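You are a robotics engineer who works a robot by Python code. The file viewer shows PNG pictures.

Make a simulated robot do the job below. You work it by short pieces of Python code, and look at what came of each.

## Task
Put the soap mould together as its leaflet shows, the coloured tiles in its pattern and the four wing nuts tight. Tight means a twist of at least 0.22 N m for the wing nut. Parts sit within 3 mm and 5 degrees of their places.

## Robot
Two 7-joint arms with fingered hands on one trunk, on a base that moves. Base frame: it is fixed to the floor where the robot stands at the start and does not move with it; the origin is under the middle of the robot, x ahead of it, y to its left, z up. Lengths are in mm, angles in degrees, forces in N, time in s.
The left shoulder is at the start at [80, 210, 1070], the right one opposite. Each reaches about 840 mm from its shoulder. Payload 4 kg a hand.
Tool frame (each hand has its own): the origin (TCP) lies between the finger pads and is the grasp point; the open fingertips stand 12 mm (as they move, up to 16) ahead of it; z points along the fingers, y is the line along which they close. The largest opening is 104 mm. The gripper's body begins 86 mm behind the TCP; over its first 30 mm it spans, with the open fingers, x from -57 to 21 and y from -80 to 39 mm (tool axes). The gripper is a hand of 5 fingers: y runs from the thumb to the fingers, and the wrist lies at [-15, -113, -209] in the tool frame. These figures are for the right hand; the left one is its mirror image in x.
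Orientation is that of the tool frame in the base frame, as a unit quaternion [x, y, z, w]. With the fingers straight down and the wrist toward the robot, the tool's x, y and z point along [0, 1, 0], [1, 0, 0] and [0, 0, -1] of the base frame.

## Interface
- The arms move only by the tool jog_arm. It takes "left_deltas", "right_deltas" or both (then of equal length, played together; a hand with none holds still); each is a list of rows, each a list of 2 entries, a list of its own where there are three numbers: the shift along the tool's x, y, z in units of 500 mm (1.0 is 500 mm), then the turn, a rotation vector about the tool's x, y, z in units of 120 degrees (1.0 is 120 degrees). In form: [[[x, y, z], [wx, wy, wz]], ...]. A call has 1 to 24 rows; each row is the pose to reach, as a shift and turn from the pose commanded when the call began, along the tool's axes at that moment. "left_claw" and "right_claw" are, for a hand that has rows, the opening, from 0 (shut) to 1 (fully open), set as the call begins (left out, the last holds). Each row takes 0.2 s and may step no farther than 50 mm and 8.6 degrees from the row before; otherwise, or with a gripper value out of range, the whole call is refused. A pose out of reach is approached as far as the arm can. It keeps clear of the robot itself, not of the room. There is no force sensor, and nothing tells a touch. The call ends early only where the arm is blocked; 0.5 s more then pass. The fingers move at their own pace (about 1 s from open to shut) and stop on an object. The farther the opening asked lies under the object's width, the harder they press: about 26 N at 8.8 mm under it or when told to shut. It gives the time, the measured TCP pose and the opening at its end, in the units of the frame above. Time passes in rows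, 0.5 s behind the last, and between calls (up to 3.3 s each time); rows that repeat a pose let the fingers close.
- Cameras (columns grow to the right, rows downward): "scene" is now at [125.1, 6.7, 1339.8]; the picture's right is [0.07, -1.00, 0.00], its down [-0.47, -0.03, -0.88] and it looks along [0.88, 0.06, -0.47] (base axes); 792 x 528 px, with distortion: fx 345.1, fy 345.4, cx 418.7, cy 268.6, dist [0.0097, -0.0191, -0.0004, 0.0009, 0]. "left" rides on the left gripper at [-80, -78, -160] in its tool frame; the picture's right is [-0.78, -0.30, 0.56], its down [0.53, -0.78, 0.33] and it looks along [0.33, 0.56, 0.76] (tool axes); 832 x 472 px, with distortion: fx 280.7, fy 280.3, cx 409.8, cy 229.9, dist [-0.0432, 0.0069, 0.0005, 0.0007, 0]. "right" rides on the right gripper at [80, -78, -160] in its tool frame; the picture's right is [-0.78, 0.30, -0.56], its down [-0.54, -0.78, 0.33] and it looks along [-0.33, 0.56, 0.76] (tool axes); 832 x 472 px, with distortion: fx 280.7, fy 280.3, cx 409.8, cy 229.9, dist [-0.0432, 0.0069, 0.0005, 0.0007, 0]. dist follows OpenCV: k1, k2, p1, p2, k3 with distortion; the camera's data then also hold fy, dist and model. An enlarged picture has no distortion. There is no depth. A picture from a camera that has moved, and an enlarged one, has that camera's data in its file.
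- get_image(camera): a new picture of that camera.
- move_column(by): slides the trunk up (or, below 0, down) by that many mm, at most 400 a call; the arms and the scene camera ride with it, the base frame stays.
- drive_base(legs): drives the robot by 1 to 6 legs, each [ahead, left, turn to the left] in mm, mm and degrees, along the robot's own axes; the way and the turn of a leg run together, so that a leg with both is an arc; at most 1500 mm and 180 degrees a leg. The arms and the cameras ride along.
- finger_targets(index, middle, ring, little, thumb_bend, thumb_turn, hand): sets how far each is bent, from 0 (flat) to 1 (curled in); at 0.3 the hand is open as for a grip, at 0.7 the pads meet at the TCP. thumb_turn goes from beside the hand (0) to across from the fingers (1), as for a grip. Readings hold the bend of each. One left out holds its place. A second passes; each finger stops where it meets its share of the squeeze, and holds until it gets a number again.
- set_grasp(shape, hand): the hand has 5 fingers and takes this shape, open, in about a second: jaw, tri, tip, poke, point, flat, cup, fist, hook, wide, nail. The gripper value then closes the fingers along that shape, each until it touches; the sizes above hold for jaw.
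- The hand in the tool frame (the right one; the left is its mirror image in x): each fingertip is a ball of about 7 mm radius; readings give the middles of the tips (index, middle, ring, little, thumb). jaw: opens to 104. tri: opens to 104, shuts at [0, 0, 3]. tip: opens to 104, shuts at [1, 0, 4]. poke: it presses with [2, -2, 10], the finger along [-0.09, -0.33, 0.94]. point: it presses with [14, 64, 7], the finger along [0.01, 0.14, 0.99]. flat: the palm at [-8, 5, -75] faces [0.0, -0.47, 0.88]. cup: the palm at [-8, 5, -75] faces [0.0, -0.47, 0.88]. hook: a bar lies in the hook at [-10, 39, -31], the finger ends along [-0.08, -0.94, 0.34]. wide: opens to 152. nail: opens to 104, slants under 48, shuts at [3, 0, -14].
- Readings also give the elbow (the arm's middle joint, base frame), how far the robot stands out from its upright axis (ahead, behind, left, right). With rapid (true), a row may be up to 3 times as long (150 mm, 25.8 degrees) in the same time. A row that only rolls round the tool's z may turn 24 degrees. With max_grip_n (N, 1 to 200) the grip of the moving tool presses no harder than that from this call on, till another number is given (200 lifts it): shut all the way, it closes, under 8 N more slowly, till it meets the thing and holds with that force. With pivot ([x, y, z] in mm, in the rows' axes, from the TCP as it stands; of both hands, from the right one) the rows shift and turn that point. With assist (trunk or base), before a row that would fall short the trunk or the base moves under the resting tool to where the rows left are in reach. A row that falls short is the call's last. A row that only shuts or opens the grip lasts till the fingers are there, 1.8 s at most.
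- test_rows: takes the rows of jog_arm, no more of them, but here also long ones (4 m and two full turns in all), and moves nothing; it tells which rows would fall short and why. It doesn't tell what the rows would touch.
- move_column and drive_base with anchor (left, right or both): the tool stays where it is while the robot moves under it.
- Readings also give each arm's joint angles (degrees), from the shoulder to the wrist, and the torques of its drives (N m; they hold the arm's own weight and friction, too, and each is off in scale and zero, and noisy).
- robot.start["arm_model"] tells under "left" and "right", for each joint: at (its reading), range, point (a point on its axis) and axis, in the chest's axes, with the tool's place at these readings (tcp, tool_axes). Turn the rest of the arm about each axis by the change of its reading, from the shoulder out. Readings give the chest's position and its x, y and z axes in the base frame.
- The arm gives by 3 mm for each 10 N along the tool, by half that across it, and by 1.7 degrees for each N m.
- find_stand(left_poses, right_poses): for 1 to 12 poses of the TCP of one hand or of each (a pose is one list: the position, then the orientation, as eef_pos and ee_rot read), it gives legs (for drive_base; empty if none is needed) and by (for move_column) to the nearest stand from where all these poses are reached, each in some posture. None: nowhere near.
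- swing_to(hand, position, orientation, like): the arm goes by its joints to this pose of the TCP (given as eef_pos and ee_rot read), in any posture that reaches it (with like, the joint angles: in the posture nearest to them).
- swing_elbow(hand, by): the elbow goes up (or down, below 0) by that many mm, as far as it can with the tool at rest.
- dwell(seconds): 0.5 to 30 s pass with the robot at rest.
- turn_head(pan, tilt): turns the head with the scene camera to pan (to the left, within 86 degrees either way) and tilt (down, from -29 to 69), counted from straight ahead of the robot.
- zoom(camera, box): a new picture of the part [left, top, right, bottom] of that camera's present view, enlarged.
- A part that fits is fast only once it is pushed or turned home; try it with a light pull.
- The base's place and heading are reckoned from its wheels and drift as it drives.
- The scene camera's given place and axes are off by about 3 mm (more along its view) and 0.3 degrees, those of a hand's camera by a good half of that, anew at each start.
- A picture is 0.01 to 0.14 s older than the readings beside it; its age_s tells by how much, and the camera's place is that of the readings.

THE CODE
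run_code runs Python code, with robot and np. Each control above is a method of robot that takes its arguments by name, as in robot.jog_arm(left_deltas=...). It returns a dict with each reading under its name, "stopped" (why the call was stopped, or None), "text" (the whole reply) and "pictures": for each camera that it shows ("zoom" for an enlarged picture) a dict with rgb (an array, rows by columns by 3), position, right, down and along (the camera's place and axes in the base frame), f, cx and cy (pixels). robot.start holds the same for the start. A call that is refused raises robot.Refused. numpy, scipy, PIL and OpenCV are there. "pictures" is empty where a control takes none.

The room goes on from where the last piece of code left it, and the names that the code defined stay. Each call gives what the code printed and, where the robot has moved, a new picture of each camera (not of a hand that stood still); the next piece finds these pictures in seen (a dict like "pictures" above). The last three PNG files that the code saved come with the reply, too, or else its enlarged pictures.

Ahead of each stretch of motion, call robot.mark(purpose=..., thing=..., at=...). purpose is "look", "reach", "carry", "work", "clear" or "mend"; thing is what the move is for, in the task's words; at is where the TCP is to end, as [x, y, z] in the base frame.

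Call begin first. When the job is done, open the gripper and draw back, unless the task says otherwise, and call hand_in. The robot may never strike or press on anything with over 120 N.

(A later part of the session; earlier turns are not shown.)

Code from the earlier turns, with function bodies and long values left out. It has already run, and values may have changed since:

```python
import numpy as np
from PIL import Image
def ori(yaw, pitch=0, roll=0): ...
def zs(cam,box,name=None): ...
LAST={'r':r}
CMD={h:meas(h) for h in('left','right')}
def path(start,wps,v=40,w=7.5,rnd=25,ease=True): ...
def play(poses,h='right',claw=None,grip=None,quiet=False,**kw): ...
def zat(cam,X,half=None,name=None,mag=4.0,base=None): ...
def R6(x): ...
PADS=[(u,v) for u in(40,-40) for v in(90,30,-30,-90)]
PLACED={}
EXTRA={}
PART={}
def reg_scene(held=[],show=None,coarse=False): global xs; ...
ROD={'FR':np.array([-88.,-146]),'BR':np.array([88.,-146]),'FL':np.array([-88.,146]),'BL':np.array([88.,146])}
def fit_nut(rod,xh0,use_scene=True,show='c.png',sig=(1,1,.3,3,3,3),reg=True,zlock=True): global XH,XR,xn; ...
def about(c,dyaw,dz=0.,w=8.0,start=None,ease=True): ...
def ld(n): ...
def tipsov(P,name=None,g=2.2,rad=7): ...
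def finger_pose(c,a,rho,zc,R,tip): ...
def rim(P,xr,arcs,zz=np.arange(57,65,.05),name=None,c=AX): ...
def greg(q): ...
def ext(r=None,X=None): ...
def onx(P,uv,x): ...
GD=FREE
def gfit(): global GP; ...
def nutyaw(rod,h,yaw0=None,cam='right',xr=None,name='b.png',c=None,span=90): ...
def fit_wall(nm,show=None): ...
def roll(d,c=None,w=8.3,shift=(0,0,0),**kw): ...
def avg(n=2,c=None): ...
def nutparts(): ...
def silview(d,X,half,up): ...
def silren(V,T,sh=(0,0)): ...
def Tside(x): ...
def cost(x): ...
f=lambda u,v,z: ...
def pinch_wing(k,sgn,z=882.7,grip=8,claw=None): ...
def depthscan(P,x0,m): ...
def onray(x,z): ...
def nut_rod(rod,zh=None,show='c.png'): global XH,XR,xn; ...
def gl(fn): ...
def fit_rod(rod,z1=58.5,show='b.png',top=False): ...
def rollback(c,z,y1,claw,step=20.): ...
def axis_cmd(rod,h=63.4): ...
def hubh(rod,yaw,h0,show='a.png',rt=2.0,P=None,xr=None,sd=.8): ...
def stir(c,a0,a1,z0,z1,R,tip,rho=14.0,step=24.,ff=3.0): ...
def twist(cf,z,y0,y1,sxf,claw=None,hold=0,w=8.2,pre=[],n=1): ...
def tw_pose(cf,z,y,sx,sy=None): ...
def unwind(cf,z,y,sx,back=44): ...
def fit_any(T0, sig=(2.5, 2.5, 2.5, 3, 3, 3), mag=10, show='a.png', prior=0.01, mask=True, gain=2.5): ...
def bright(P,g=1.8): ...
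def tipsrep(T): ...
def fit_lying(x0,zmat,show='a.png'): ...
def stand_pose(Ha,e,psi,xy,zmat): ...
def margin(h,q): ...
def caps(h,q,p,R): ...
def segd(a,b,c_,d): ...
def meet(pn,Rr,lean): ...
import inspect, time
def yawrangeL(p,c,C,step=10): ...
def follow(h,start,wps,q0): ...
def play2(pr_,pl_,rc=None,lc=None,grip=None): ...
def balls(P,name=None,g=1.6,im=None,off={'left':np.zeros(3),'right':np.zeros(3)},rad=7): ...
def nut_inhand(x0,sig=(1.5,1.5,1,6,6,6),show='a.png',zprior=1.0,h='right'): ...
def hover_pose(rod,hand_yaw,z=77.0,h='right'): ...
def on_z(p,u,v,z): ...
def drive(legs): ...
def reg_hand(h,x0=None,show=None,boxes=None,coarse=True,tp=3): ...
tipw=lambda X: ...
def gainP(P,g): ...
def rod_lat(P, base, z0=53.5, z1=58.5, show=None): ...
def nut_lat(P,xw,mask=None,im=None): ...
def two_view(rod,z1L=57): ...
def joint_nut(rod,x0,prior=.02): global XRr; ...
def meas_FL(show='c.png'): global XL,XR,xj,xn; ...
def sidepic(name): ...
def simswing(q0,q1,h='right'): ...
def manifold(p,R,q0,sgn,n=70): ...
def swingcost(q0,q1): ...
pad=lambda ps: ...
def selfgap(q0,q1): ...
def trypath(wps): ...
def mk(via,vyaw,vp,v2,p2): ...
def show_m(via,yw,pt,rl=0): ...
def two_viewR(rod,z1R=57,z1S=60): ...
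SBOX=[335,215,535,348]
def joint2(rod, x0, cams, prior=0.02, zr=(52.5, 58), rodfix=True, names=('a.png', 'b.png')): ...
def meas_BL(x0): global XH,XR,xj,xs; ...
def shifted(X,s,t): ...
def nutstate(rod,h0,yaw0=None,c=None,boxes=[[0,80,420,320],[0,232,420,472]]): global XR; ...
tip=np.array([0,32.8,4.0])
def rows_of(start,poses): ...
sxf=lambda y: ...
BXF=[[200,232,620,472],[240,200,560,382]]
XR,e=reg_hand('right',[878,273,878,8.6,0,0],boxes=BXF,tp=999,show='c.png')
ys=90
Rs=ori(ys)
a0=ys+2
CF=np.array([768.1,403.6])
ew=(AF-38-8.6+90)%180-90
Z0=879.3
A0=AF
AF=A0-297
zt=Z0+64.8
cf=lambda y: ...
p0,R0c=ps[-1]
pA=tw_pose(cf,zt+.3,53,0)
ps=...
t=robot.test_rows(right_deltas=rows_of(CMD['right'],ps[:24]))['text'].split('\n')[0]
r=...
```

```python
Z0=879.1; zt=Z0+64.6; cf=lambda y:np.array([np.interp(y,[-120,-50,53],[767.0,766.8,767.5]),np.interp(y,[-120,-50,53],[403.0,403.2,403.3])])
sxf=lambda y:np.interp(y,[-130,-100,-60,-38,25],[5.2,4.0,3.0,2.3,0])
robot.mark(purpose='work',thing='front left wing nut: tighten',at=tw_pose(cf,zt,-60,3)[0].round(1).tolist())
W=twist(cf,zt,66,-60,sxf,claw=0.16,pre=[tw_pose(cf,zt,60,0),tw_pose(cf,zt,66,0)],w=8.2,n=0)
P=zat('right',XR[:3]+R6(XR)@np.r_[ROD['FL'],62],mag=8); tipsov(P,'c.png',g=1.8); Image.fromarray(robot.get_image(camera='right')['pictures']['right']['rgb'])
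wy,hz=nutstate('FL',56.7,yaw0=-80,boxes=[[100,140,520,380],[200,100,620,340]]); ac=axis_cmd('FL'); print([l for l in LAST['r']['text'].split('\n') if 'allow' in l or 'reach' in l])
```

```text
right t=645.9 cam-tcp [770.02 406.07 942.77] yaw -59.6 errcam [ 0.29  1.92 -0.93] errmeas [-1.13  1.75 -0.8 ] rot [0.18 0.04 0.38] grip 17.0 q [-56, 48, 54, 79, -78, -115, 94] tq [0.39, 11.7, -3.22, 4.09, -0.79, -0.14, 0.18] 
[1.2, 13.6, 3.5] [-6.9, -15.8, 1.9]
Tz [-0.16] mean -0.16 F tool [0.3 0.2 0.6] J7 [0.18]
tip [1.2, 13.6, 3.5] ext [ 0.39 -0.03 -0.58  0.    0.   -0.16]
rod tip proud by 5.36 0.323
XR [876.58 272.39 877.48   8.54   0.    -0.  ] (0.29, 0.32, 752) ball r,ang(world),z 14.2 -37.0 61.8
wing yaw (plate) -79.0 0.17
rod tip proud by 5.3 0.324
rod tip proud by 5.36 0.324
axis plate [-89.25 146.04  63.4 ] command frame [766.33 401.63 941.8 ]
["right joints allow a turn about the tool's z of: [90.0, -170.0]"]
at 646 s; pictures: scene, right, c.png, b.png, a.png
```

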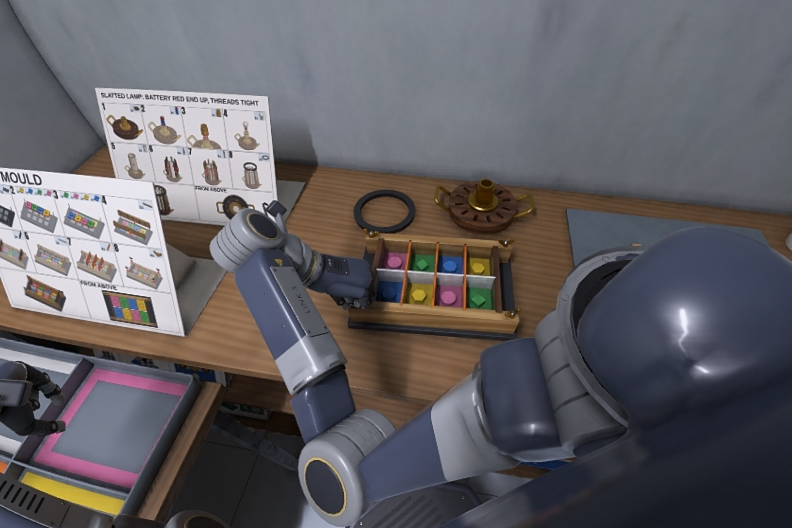

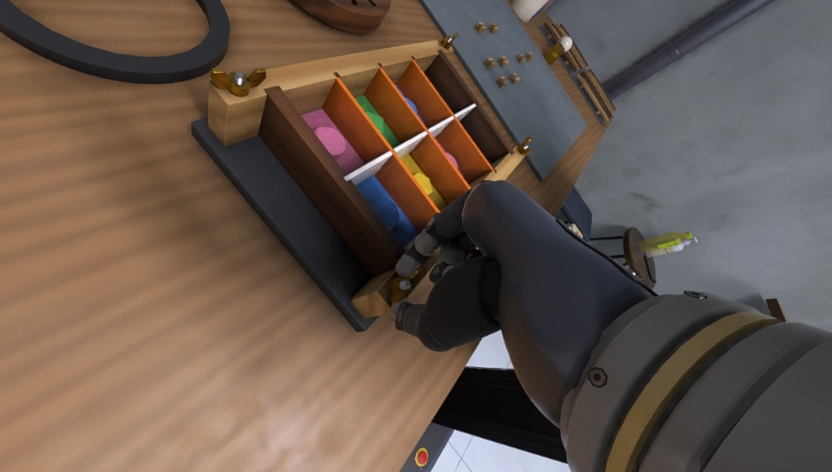

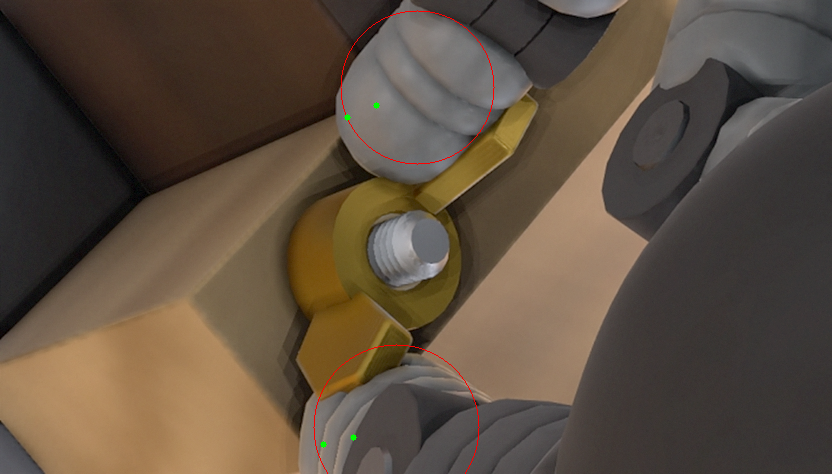

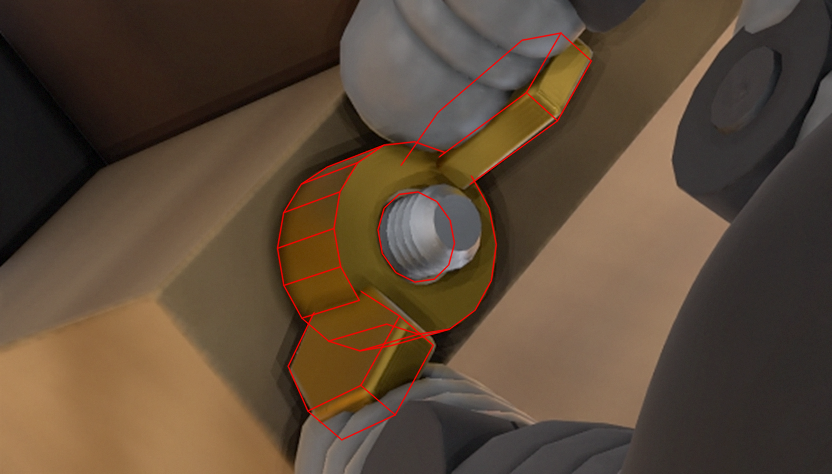

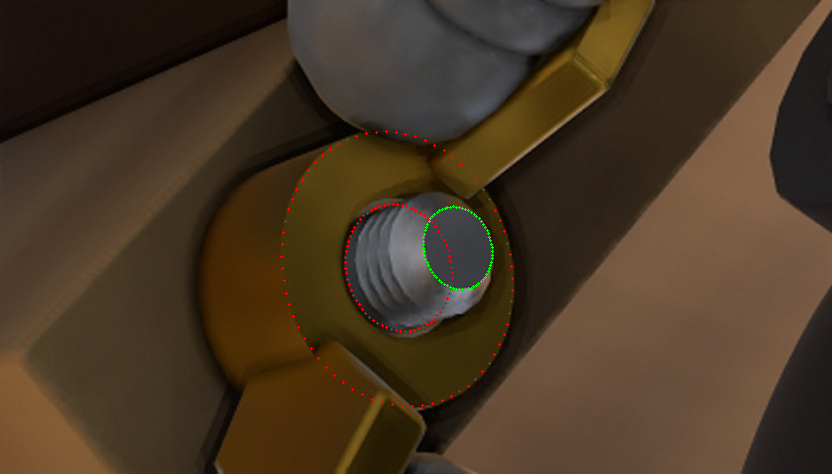

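```python
SY=1.4; cf=lambda y:np.array([766.5,402.5])
W=twist(cf,zt-.2,-60,-102,sxf,claw=0.128,w=7.1,n=1)
P=zat('right',XR[:3]+R6(XR)@np.r_[ROD['FL'],62],mag=8); tipsov(P,'c.png',g=1.8)
wy,hz=nutstate('FL',56.6,yaw0=-105,boxes=[[100,140,520,380],[200,100,620,340]]); ac=axis_cmd('FL'); print([l for l in LAST['r']['text'].split('\n') if 'allow' in l or 'reach' in l])
```

```text
right t=647.6 cam-tcp [771.03 400.   943.31] yaw -101.1 errcam [ 0.83 -0.28 -0.19] errmeas [-0.2  -0.08 -0.2 ] rot [-0.25 -0.09  0.88] grip 10.4 q [-49, 70, 81, 66, -96, -115, 129] tq [-1.17, 14.93, -3.56, 1.73, 0.11, -0.94, 0.23] 
[3.2, 7.0, 2.7] [-11.7, -11.9, 1.2]
Tz [-0.4  -0.33] mean -0.365 F tool [-3.4 -1.6  0.3] J7 [0.23, 0.16]
tip [2.1, 8.6, 3.4] ext [-3.31  2.02  0.62  0.02 -0.   -0.3 ]
rod tip proud by 5.38 0.317
XR [875.61 272.04 879.46   8.41   0.    -0.  ] (0.22, 0.32, 978) ball r,ang(world),z 13.7 -66.0 60.7
wing yaw (plate) -103.0 0.14
rod tip proud by 5.4 0.318
rod tip proud by 5.4 0.317
axis plate [-88.57 146.16  63.4 ] command frame [765.   403.9  942.81]
[]
at 648 s; pictures: scene, right, c.png, b.png, a.png
```

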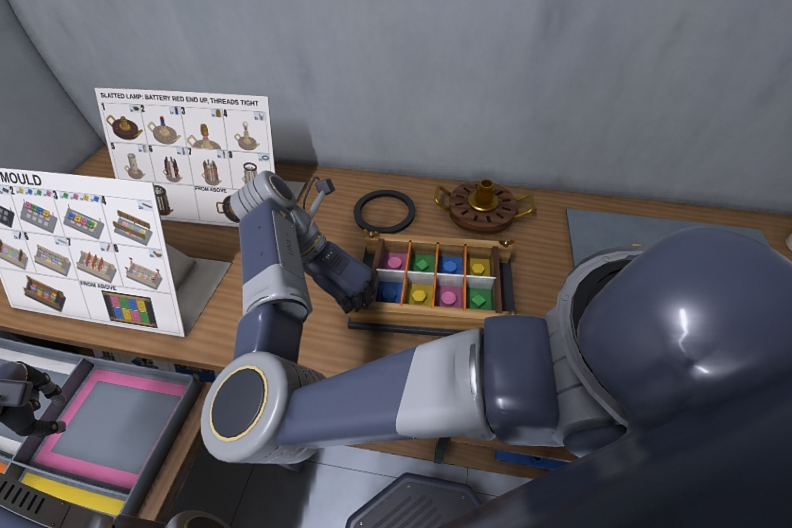

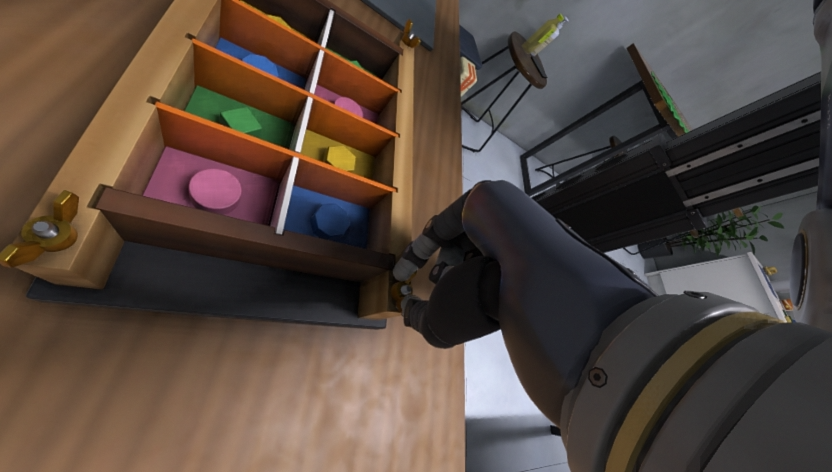

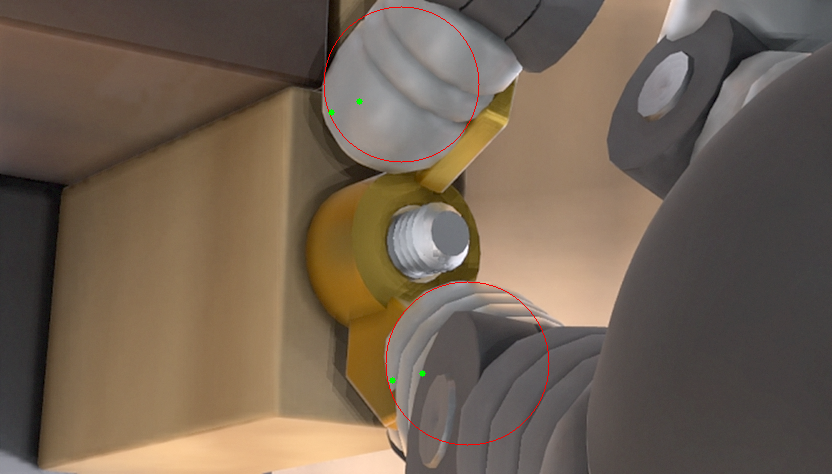

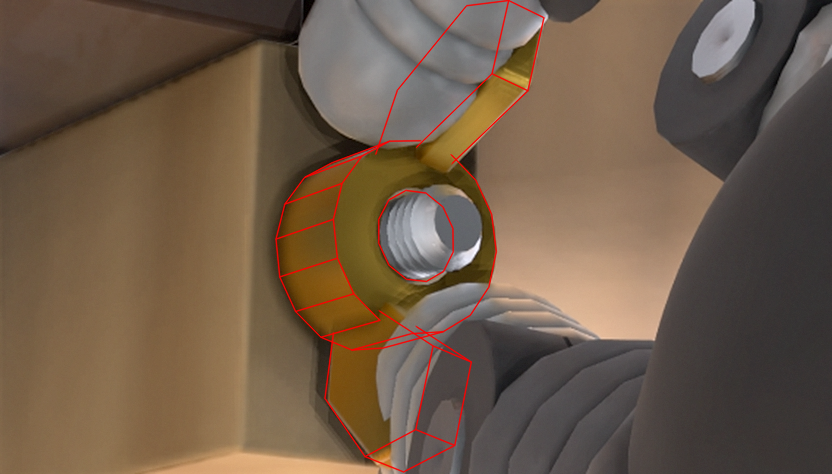

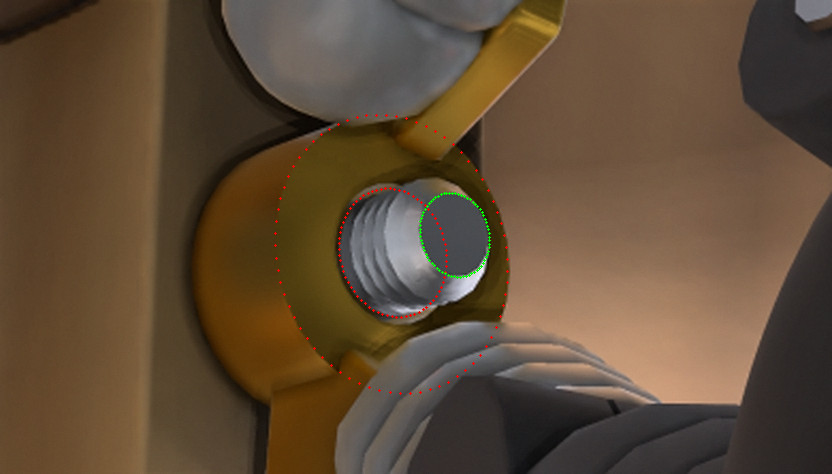

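```python
W=twist(cf,zt-.4,-102,-119,sxf,w=6,n=1)
P=zat('right',XR[:3]+R6(XR)@np.r_[ROD['FL'],62],mag=8); tipsov(P,'c.png',g=1.8)
wy,hz=nutstate('FL',56.6,yaw0=-112,boxes=[[100,140,520,380],[200,100,620,340]]); ac=axis_cmd('FL'); print(LAST['r']['right_elbow'])
```

```text
right t=649.2 cam-tcp [770.38 398.71 941.57] yaw -118.1 errcam [ 0.4  -0.26 -1.73] errmeas [-1.18  0.23 -0.9 ] rot [-0.3  -0.21  0.92] grip 7.7 q [-44, 76, 89, 63, -98, -115, 144] tq [-0.45, 16.37, -3.55, 0.96, 0.35, -0.76, 0.28] 
[2.8, 7.4, 2.7] [-14.2, -10.8, 0.0]
Tz [-0.5 -0.5] mean -0.5 F tool [-2.9 -2.6  0.8] J7 [0.28, 0.29]
tip [2.8, 7.4, 2.7] ext [-1.22  3.65 -1.04  0.    0.01 -0.5 ]
rod tip proud by 5.42 0.299
XR [875.76 272.27 876.5    8.36   0.    -0.  ] (0.17, 0.34, 1057) ball r,ang(world),z 13.6 -78.0 62.4
wing yaw (plate) -109.0 0.13
rod tip proud by 5.34 0.303
rod tip proud by 5.32 0.304
axis plate [-88.81 146.3   63.4 ] command frame [766.21 404.36 941.65]
[536.3, 374.6, 1179.2]
at 650 s; pictures: scene, right, c.png, b.png, a.png
```

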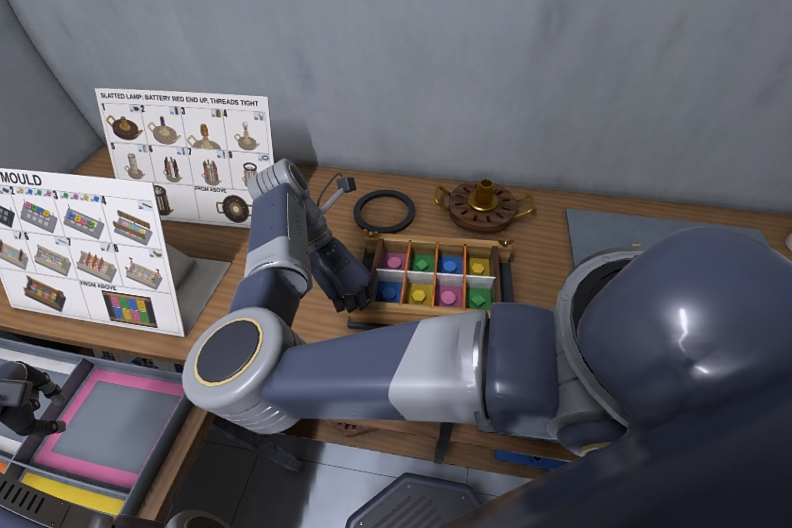

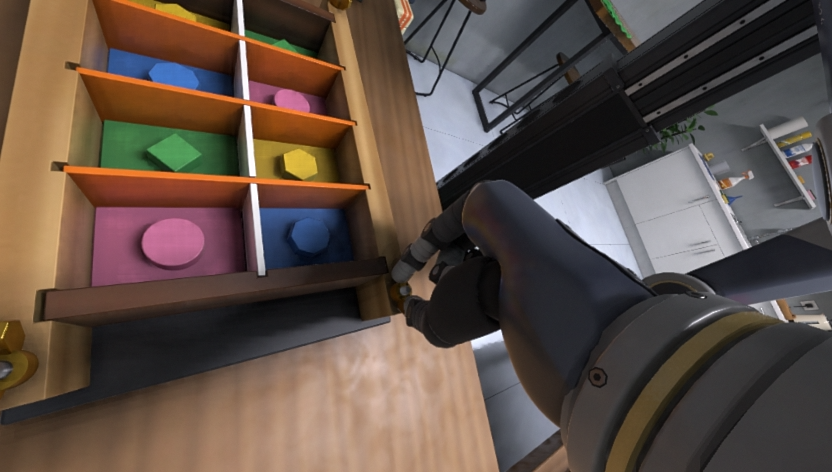

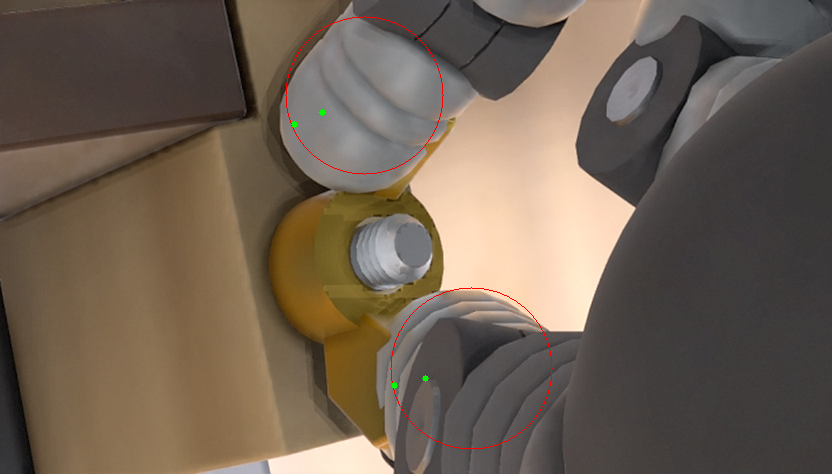

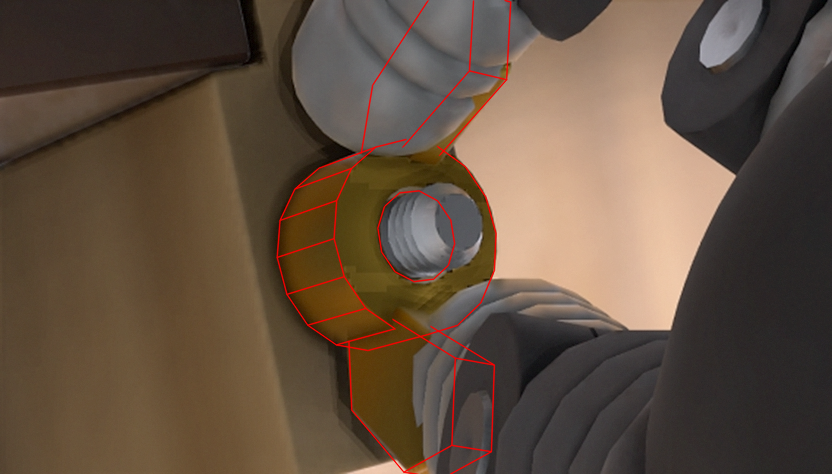

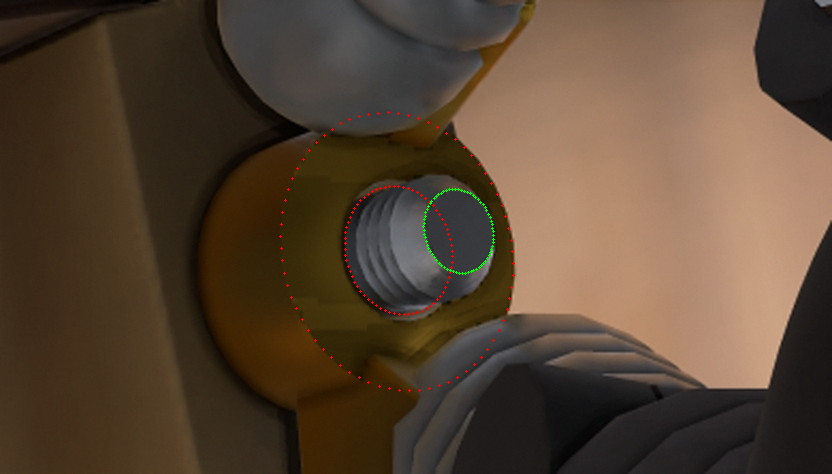

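```python
ps=unwind(cf,zt-.2,-119,4.8,back=42); p,R=ps[-1]; endp=np.array([640,385,1015.])
ps2=ps[4:]+path((p,R),[(p+[0,0,24],ori(-72),12),(p+[-25,-4,52],ori(-58),25),(endp,ori(-15))],v=35,w=8.2)
t=robot.test_rows(right_deltas=rows_of(CMD['right'],ps[:4]+ps2))['text'].split('\n')[0]; print(len(ps2),t)
if t.startswith('every'):
    robot.mark(purpose='clear',thing='front left wing nut',at=endp.tolist())
    r=play(ps[:4]); print(r['right_fingertips'],ext()[1])
    r=play(ps2,claw=0.7); print(r['right_fingertips'],ext()[1],r['right_elbow'],[l for l in r['text'].split('\n') if 'reach' in l])
```

```text
13 every row is in reach
right t=651.0 cam-tcp [768.82 401.82 942.49] yaw -90.5 errcam [ 0.73  0.21 -1.01] errmeas [-0.48  2.89 -2.2 ] rot [-0.15  0.27  0.46] grip 12.6 q [-53, 80, 97, 68, -114, -101, 123] tq [0.43, 13.72, -4.79, 0.85, -0.74, -0.33, 0.19] 
[[1.2, 11.5, 2.8], [-8.8, -2.7, -47.7], [-25.0, -7.3, -57.5], [-35.6, -7.6, -63.3], [-4.8, -13.2, 1.8]] [ 0.92  0.34 -1.05 -0.02 -0.   -0.15]
right t=653.9 cam-tcp [ 641.07  385.94 1014.74] yaw -14.7 errcam [ 1.07  0.94 -0.26] errmeas [ 0.6  0.2 -0.7] rot [0.08 0.02 0.29] grip 72.4 q [-104, 84, 92, 109, -116, -72, 64] tq [-0.15, 10.14, -4.49, 0.84, -0.76, 0.27, 0.08] 
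[[-0.4, 42.4, 4.1], [-8.3, -3.2, -47.5], [-24.8, -7.2, -54.9], [-35.4, -9.3, -61.7], [-0.2, -44.3, 2.9]] [ 0.12  0.11 -0.79  0.   -0.   -0.04] [297.2, 200.2, 1219.9] []
at 654 s; pictures: scene, right
```

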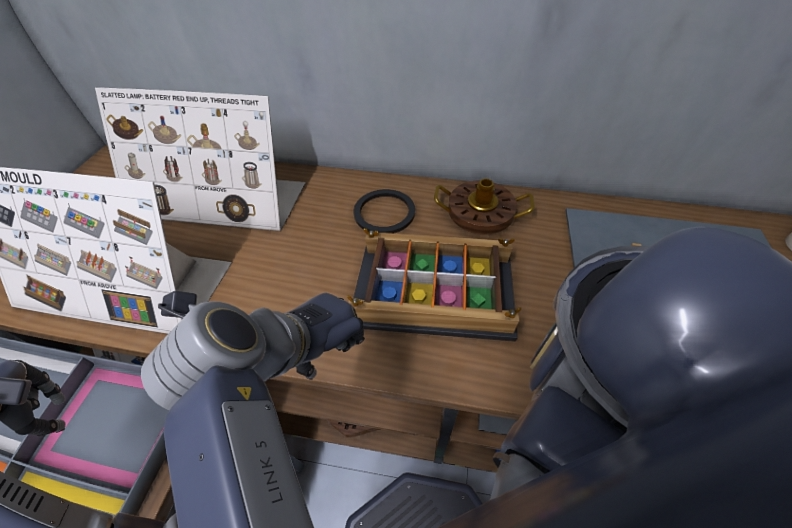

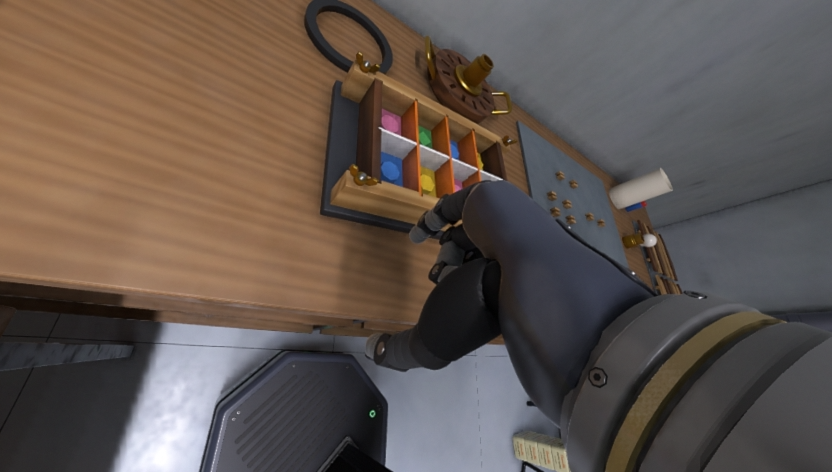

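```python
print('torque residual',ext()[0])
xs,e=reg_scene(show='a.png'); print(xs,e)
P=zs('scene',SBOX); Image.fromarray(gainP(P,1.25)['rgb']).save('b.png')
bl=robot.get_image(camera='left')['pictures']['left']; P=zs('left',[370,70,510,150+10]); Image.fromarray(P['rgb']).save('c.png')
```

```text
torque residual [-0.03 -0.13  0.21  0.    0.07 -0.02  0.03]
[877.48 277.48 880.13   9.04  -0.06  -0.5 ] (0.0, 0.33, 962)
at 654 s; pictures: a.png, b.png, c.png
```

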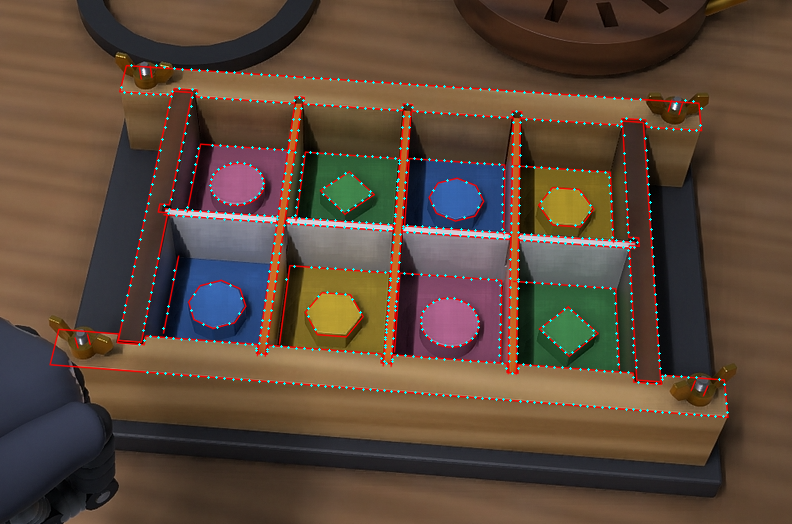

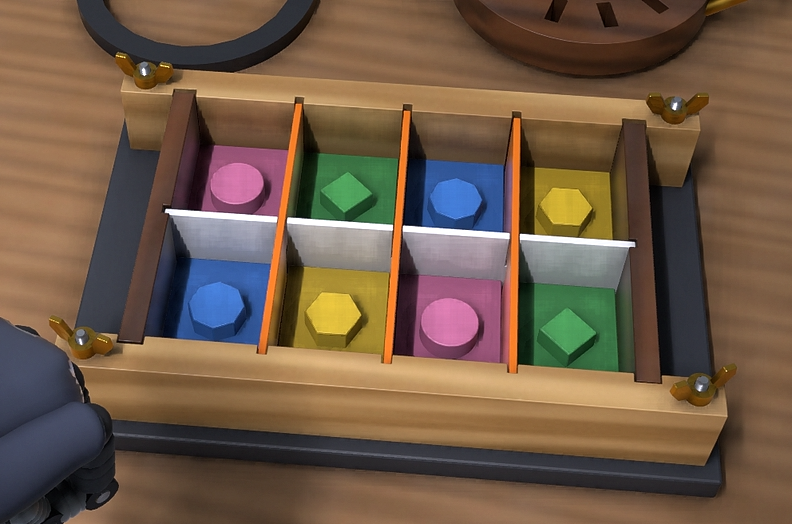

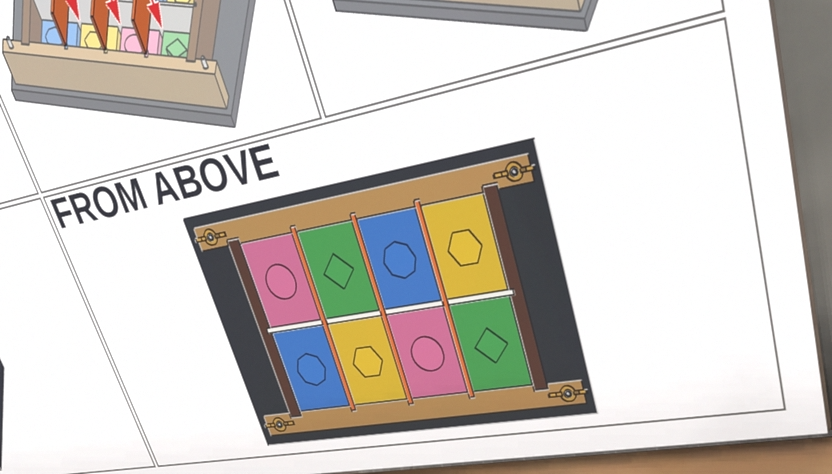

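```python
ims=[]
for rod,y0 in(('BL',-101),('BR',-85),('FL',-109),('FR',-65)):
    y=nutyaw(rod,58.1,y0,cam='scene',name='a.png',span=25); print(rod,'was',y0,'now',y); ims.append(np.array(Image.open('a.png').convert('RGB'))[132:392,198:594])
Image.fromarray(np.vstack([np.hstack(ims[:2]),np.hstack(ims[2:])])).save('a.png')
P=zs('right',[310,40,530,165+70]); Image.fromarray(gainP(P,1.3)['rgb']).save('b.png')
for k,v in PART.items(): print(k,np.round(v,1))
for i,(col,x) in PLACED.items(): print(i,col,np.round(np.array(x)[:2]-np.array(PADS[i])[:2],1),np.round(x[2:],1))
```

```text
wing yaw (plate) -100.0 0.49
BL was -101 now -100.0
wing yaw (plate) -85.0 0.52
BR was -85 now -85.0
wing yaw (plate) -109.0 0.51
FL was -109 now -109.0
wing yaw (plate) -65.0 0.37
FR was -65 now -65.0
back [87.6 -0.6 50.  -0.   0.   0. ]
front [-88.9   0.4  50.   -0.    0.    0. ]
endB [  -1.  -123.8   50.    90.     0.     0. ]
endA [ -1.  124.8  50.   90.    0.    0. ]
white [-1.5 -0.1 47.6  0.1  0.1  0. ]
o2 [-2.1 60.4 47.7 89.7  0.   0. ]
o1 [-2.4 -0.4 47.7 89.7  0.   0. ]
o3 [ -1.5 -60.2  47.7  89.6   0.    0. ]
0 pink [-0.4 -0.1] [10.2 -0.1  0.   0. ]
1 green [-0.9 -0.9] [10.1 -0.2 -0.  -0. ]
2 blue [-0.3 -0.7] [10.2  0.  -0.   0. ]
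3 yellow [-0.4 -0.6] [10.2  0.1  0.  -0. ]
7 green [-0.5 -0.6] [10.2 -0.   0.  -0. ]
6 pink [-0.5 -0.1] [10.2  0.1 -0.   0. ]
4 blue [0.1 0.1] [10.1 -0.1  0.   0. ]
5 yellow [-0.9 -0.7] [10.2 -0.   0.  -0. ]
at 654 s; pictures: a.png, b.png
```

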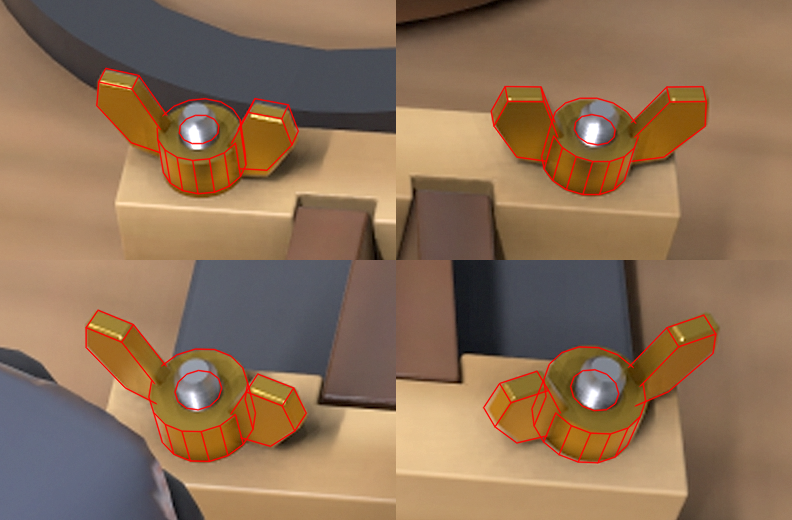

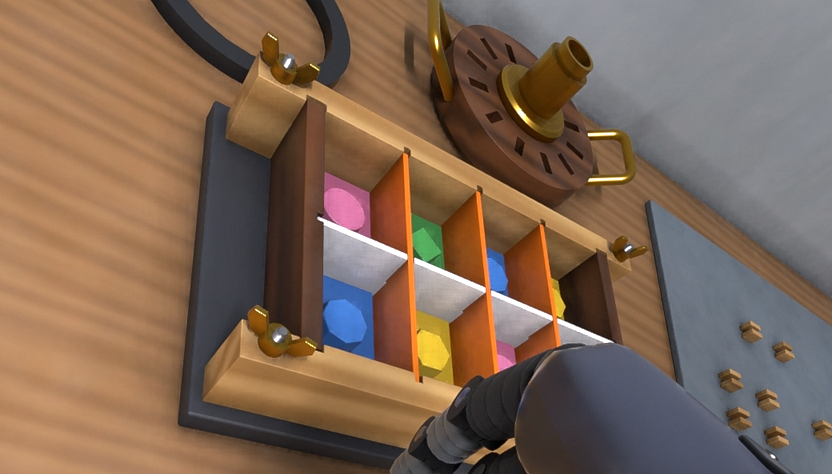

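```python
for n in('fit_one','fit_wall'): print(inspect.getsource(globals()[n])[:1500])
for k in EXTRA:
    Pn=np.array([v for e in EXTRA[k] for v in e[:2]]); print(k,Pn.min(0).round(1),Pn.max(0).round(1))
ims=[]
for X in([78,60,48],[78,0,48],[78,-60,48],[-80,60,48],[-80,0,48],[-80,-60,48]):
    P=zat('scene',xs[:3]+R6(xs)@np.array(X,float),mag=20); ims.append(gainP(P,1.25)['rgb'][132:392,266:526])
Image.fromarray(np.vstack([np.hstack(ims[:3]),np.hstack(ims[3:])])).resize((1170,780),Image.LANCZOS).save('a.png')
```

```text
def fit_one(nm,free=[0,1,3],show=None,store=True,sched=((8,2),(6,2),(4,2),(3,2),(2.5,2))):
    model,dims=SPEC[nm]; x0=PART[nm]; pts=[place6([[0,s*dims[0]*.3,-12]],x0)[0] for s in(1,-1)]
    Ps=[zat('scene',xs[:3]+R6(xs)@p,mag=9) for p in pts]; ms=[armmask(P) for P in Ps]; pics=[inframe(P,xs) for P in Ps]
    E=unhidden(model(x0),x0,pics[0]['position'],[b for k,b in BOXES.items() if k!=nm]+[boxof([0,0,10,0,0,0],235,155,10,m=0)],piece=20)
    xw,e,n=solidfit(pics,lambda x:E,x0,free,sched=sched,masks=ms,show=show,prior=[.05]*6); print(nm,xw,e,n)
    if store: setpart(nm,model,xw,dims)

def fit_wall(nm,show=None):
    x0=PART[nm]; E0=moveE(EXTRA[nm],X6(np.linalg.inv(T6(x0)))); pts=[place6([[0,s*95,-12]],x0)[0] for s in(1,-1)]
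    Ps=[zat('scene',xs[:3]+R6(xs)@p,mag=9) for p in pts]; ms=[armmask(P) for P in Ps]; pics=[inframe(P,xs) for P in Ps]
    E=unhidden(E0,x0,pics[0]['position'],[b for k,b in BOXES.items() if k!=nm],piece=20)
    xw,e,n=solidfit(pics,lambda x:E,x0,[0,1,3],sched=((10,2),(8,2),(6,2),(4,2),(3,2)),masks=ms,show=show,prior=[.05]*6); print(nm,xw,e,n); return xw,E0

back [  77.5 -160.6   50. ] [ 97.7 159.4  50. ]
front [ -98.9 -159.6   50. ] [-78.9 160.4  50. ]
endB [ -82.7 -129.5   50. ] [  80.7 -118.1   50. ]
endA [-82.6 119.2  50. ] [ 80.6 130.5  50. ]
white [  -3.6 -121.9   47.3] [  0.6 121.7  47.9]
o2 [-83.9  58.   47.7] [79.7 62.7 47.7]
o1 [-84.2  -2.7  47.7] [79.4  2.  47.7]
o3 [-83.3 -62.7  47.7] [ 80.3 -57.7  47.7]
at 654 s; pictures: a.png
```

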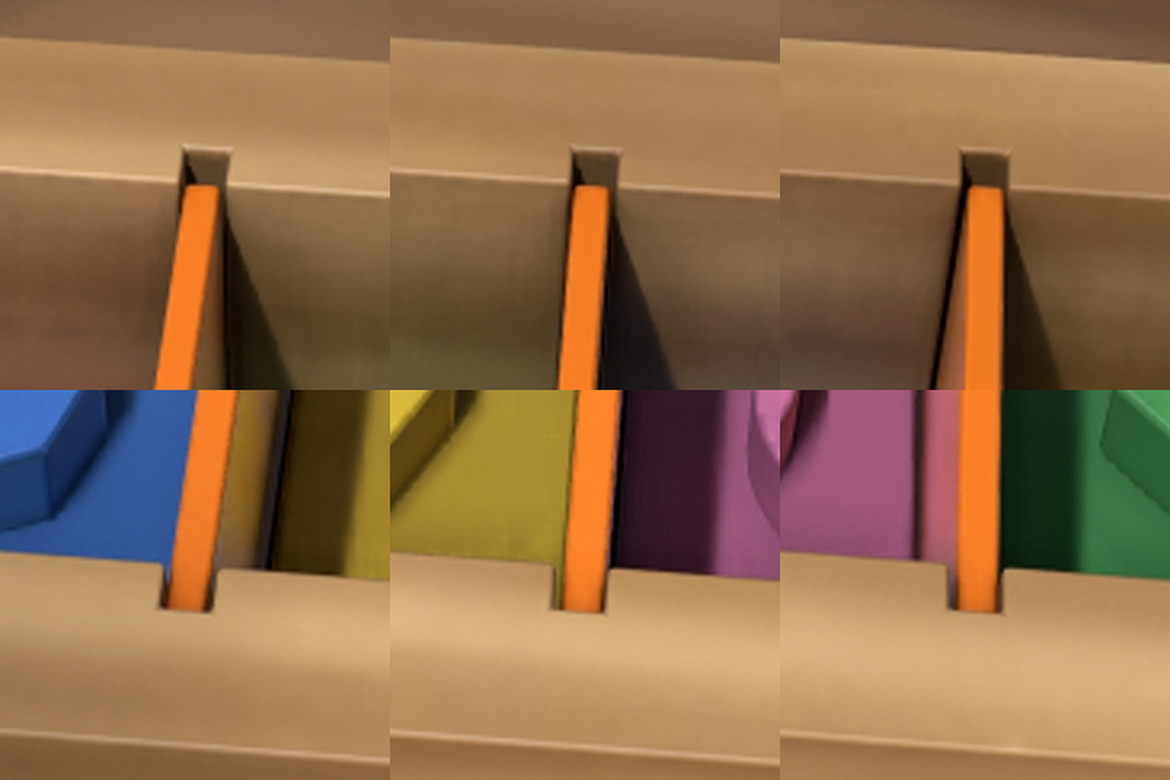

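Request:
hand_in()

```text
Handed in.
```

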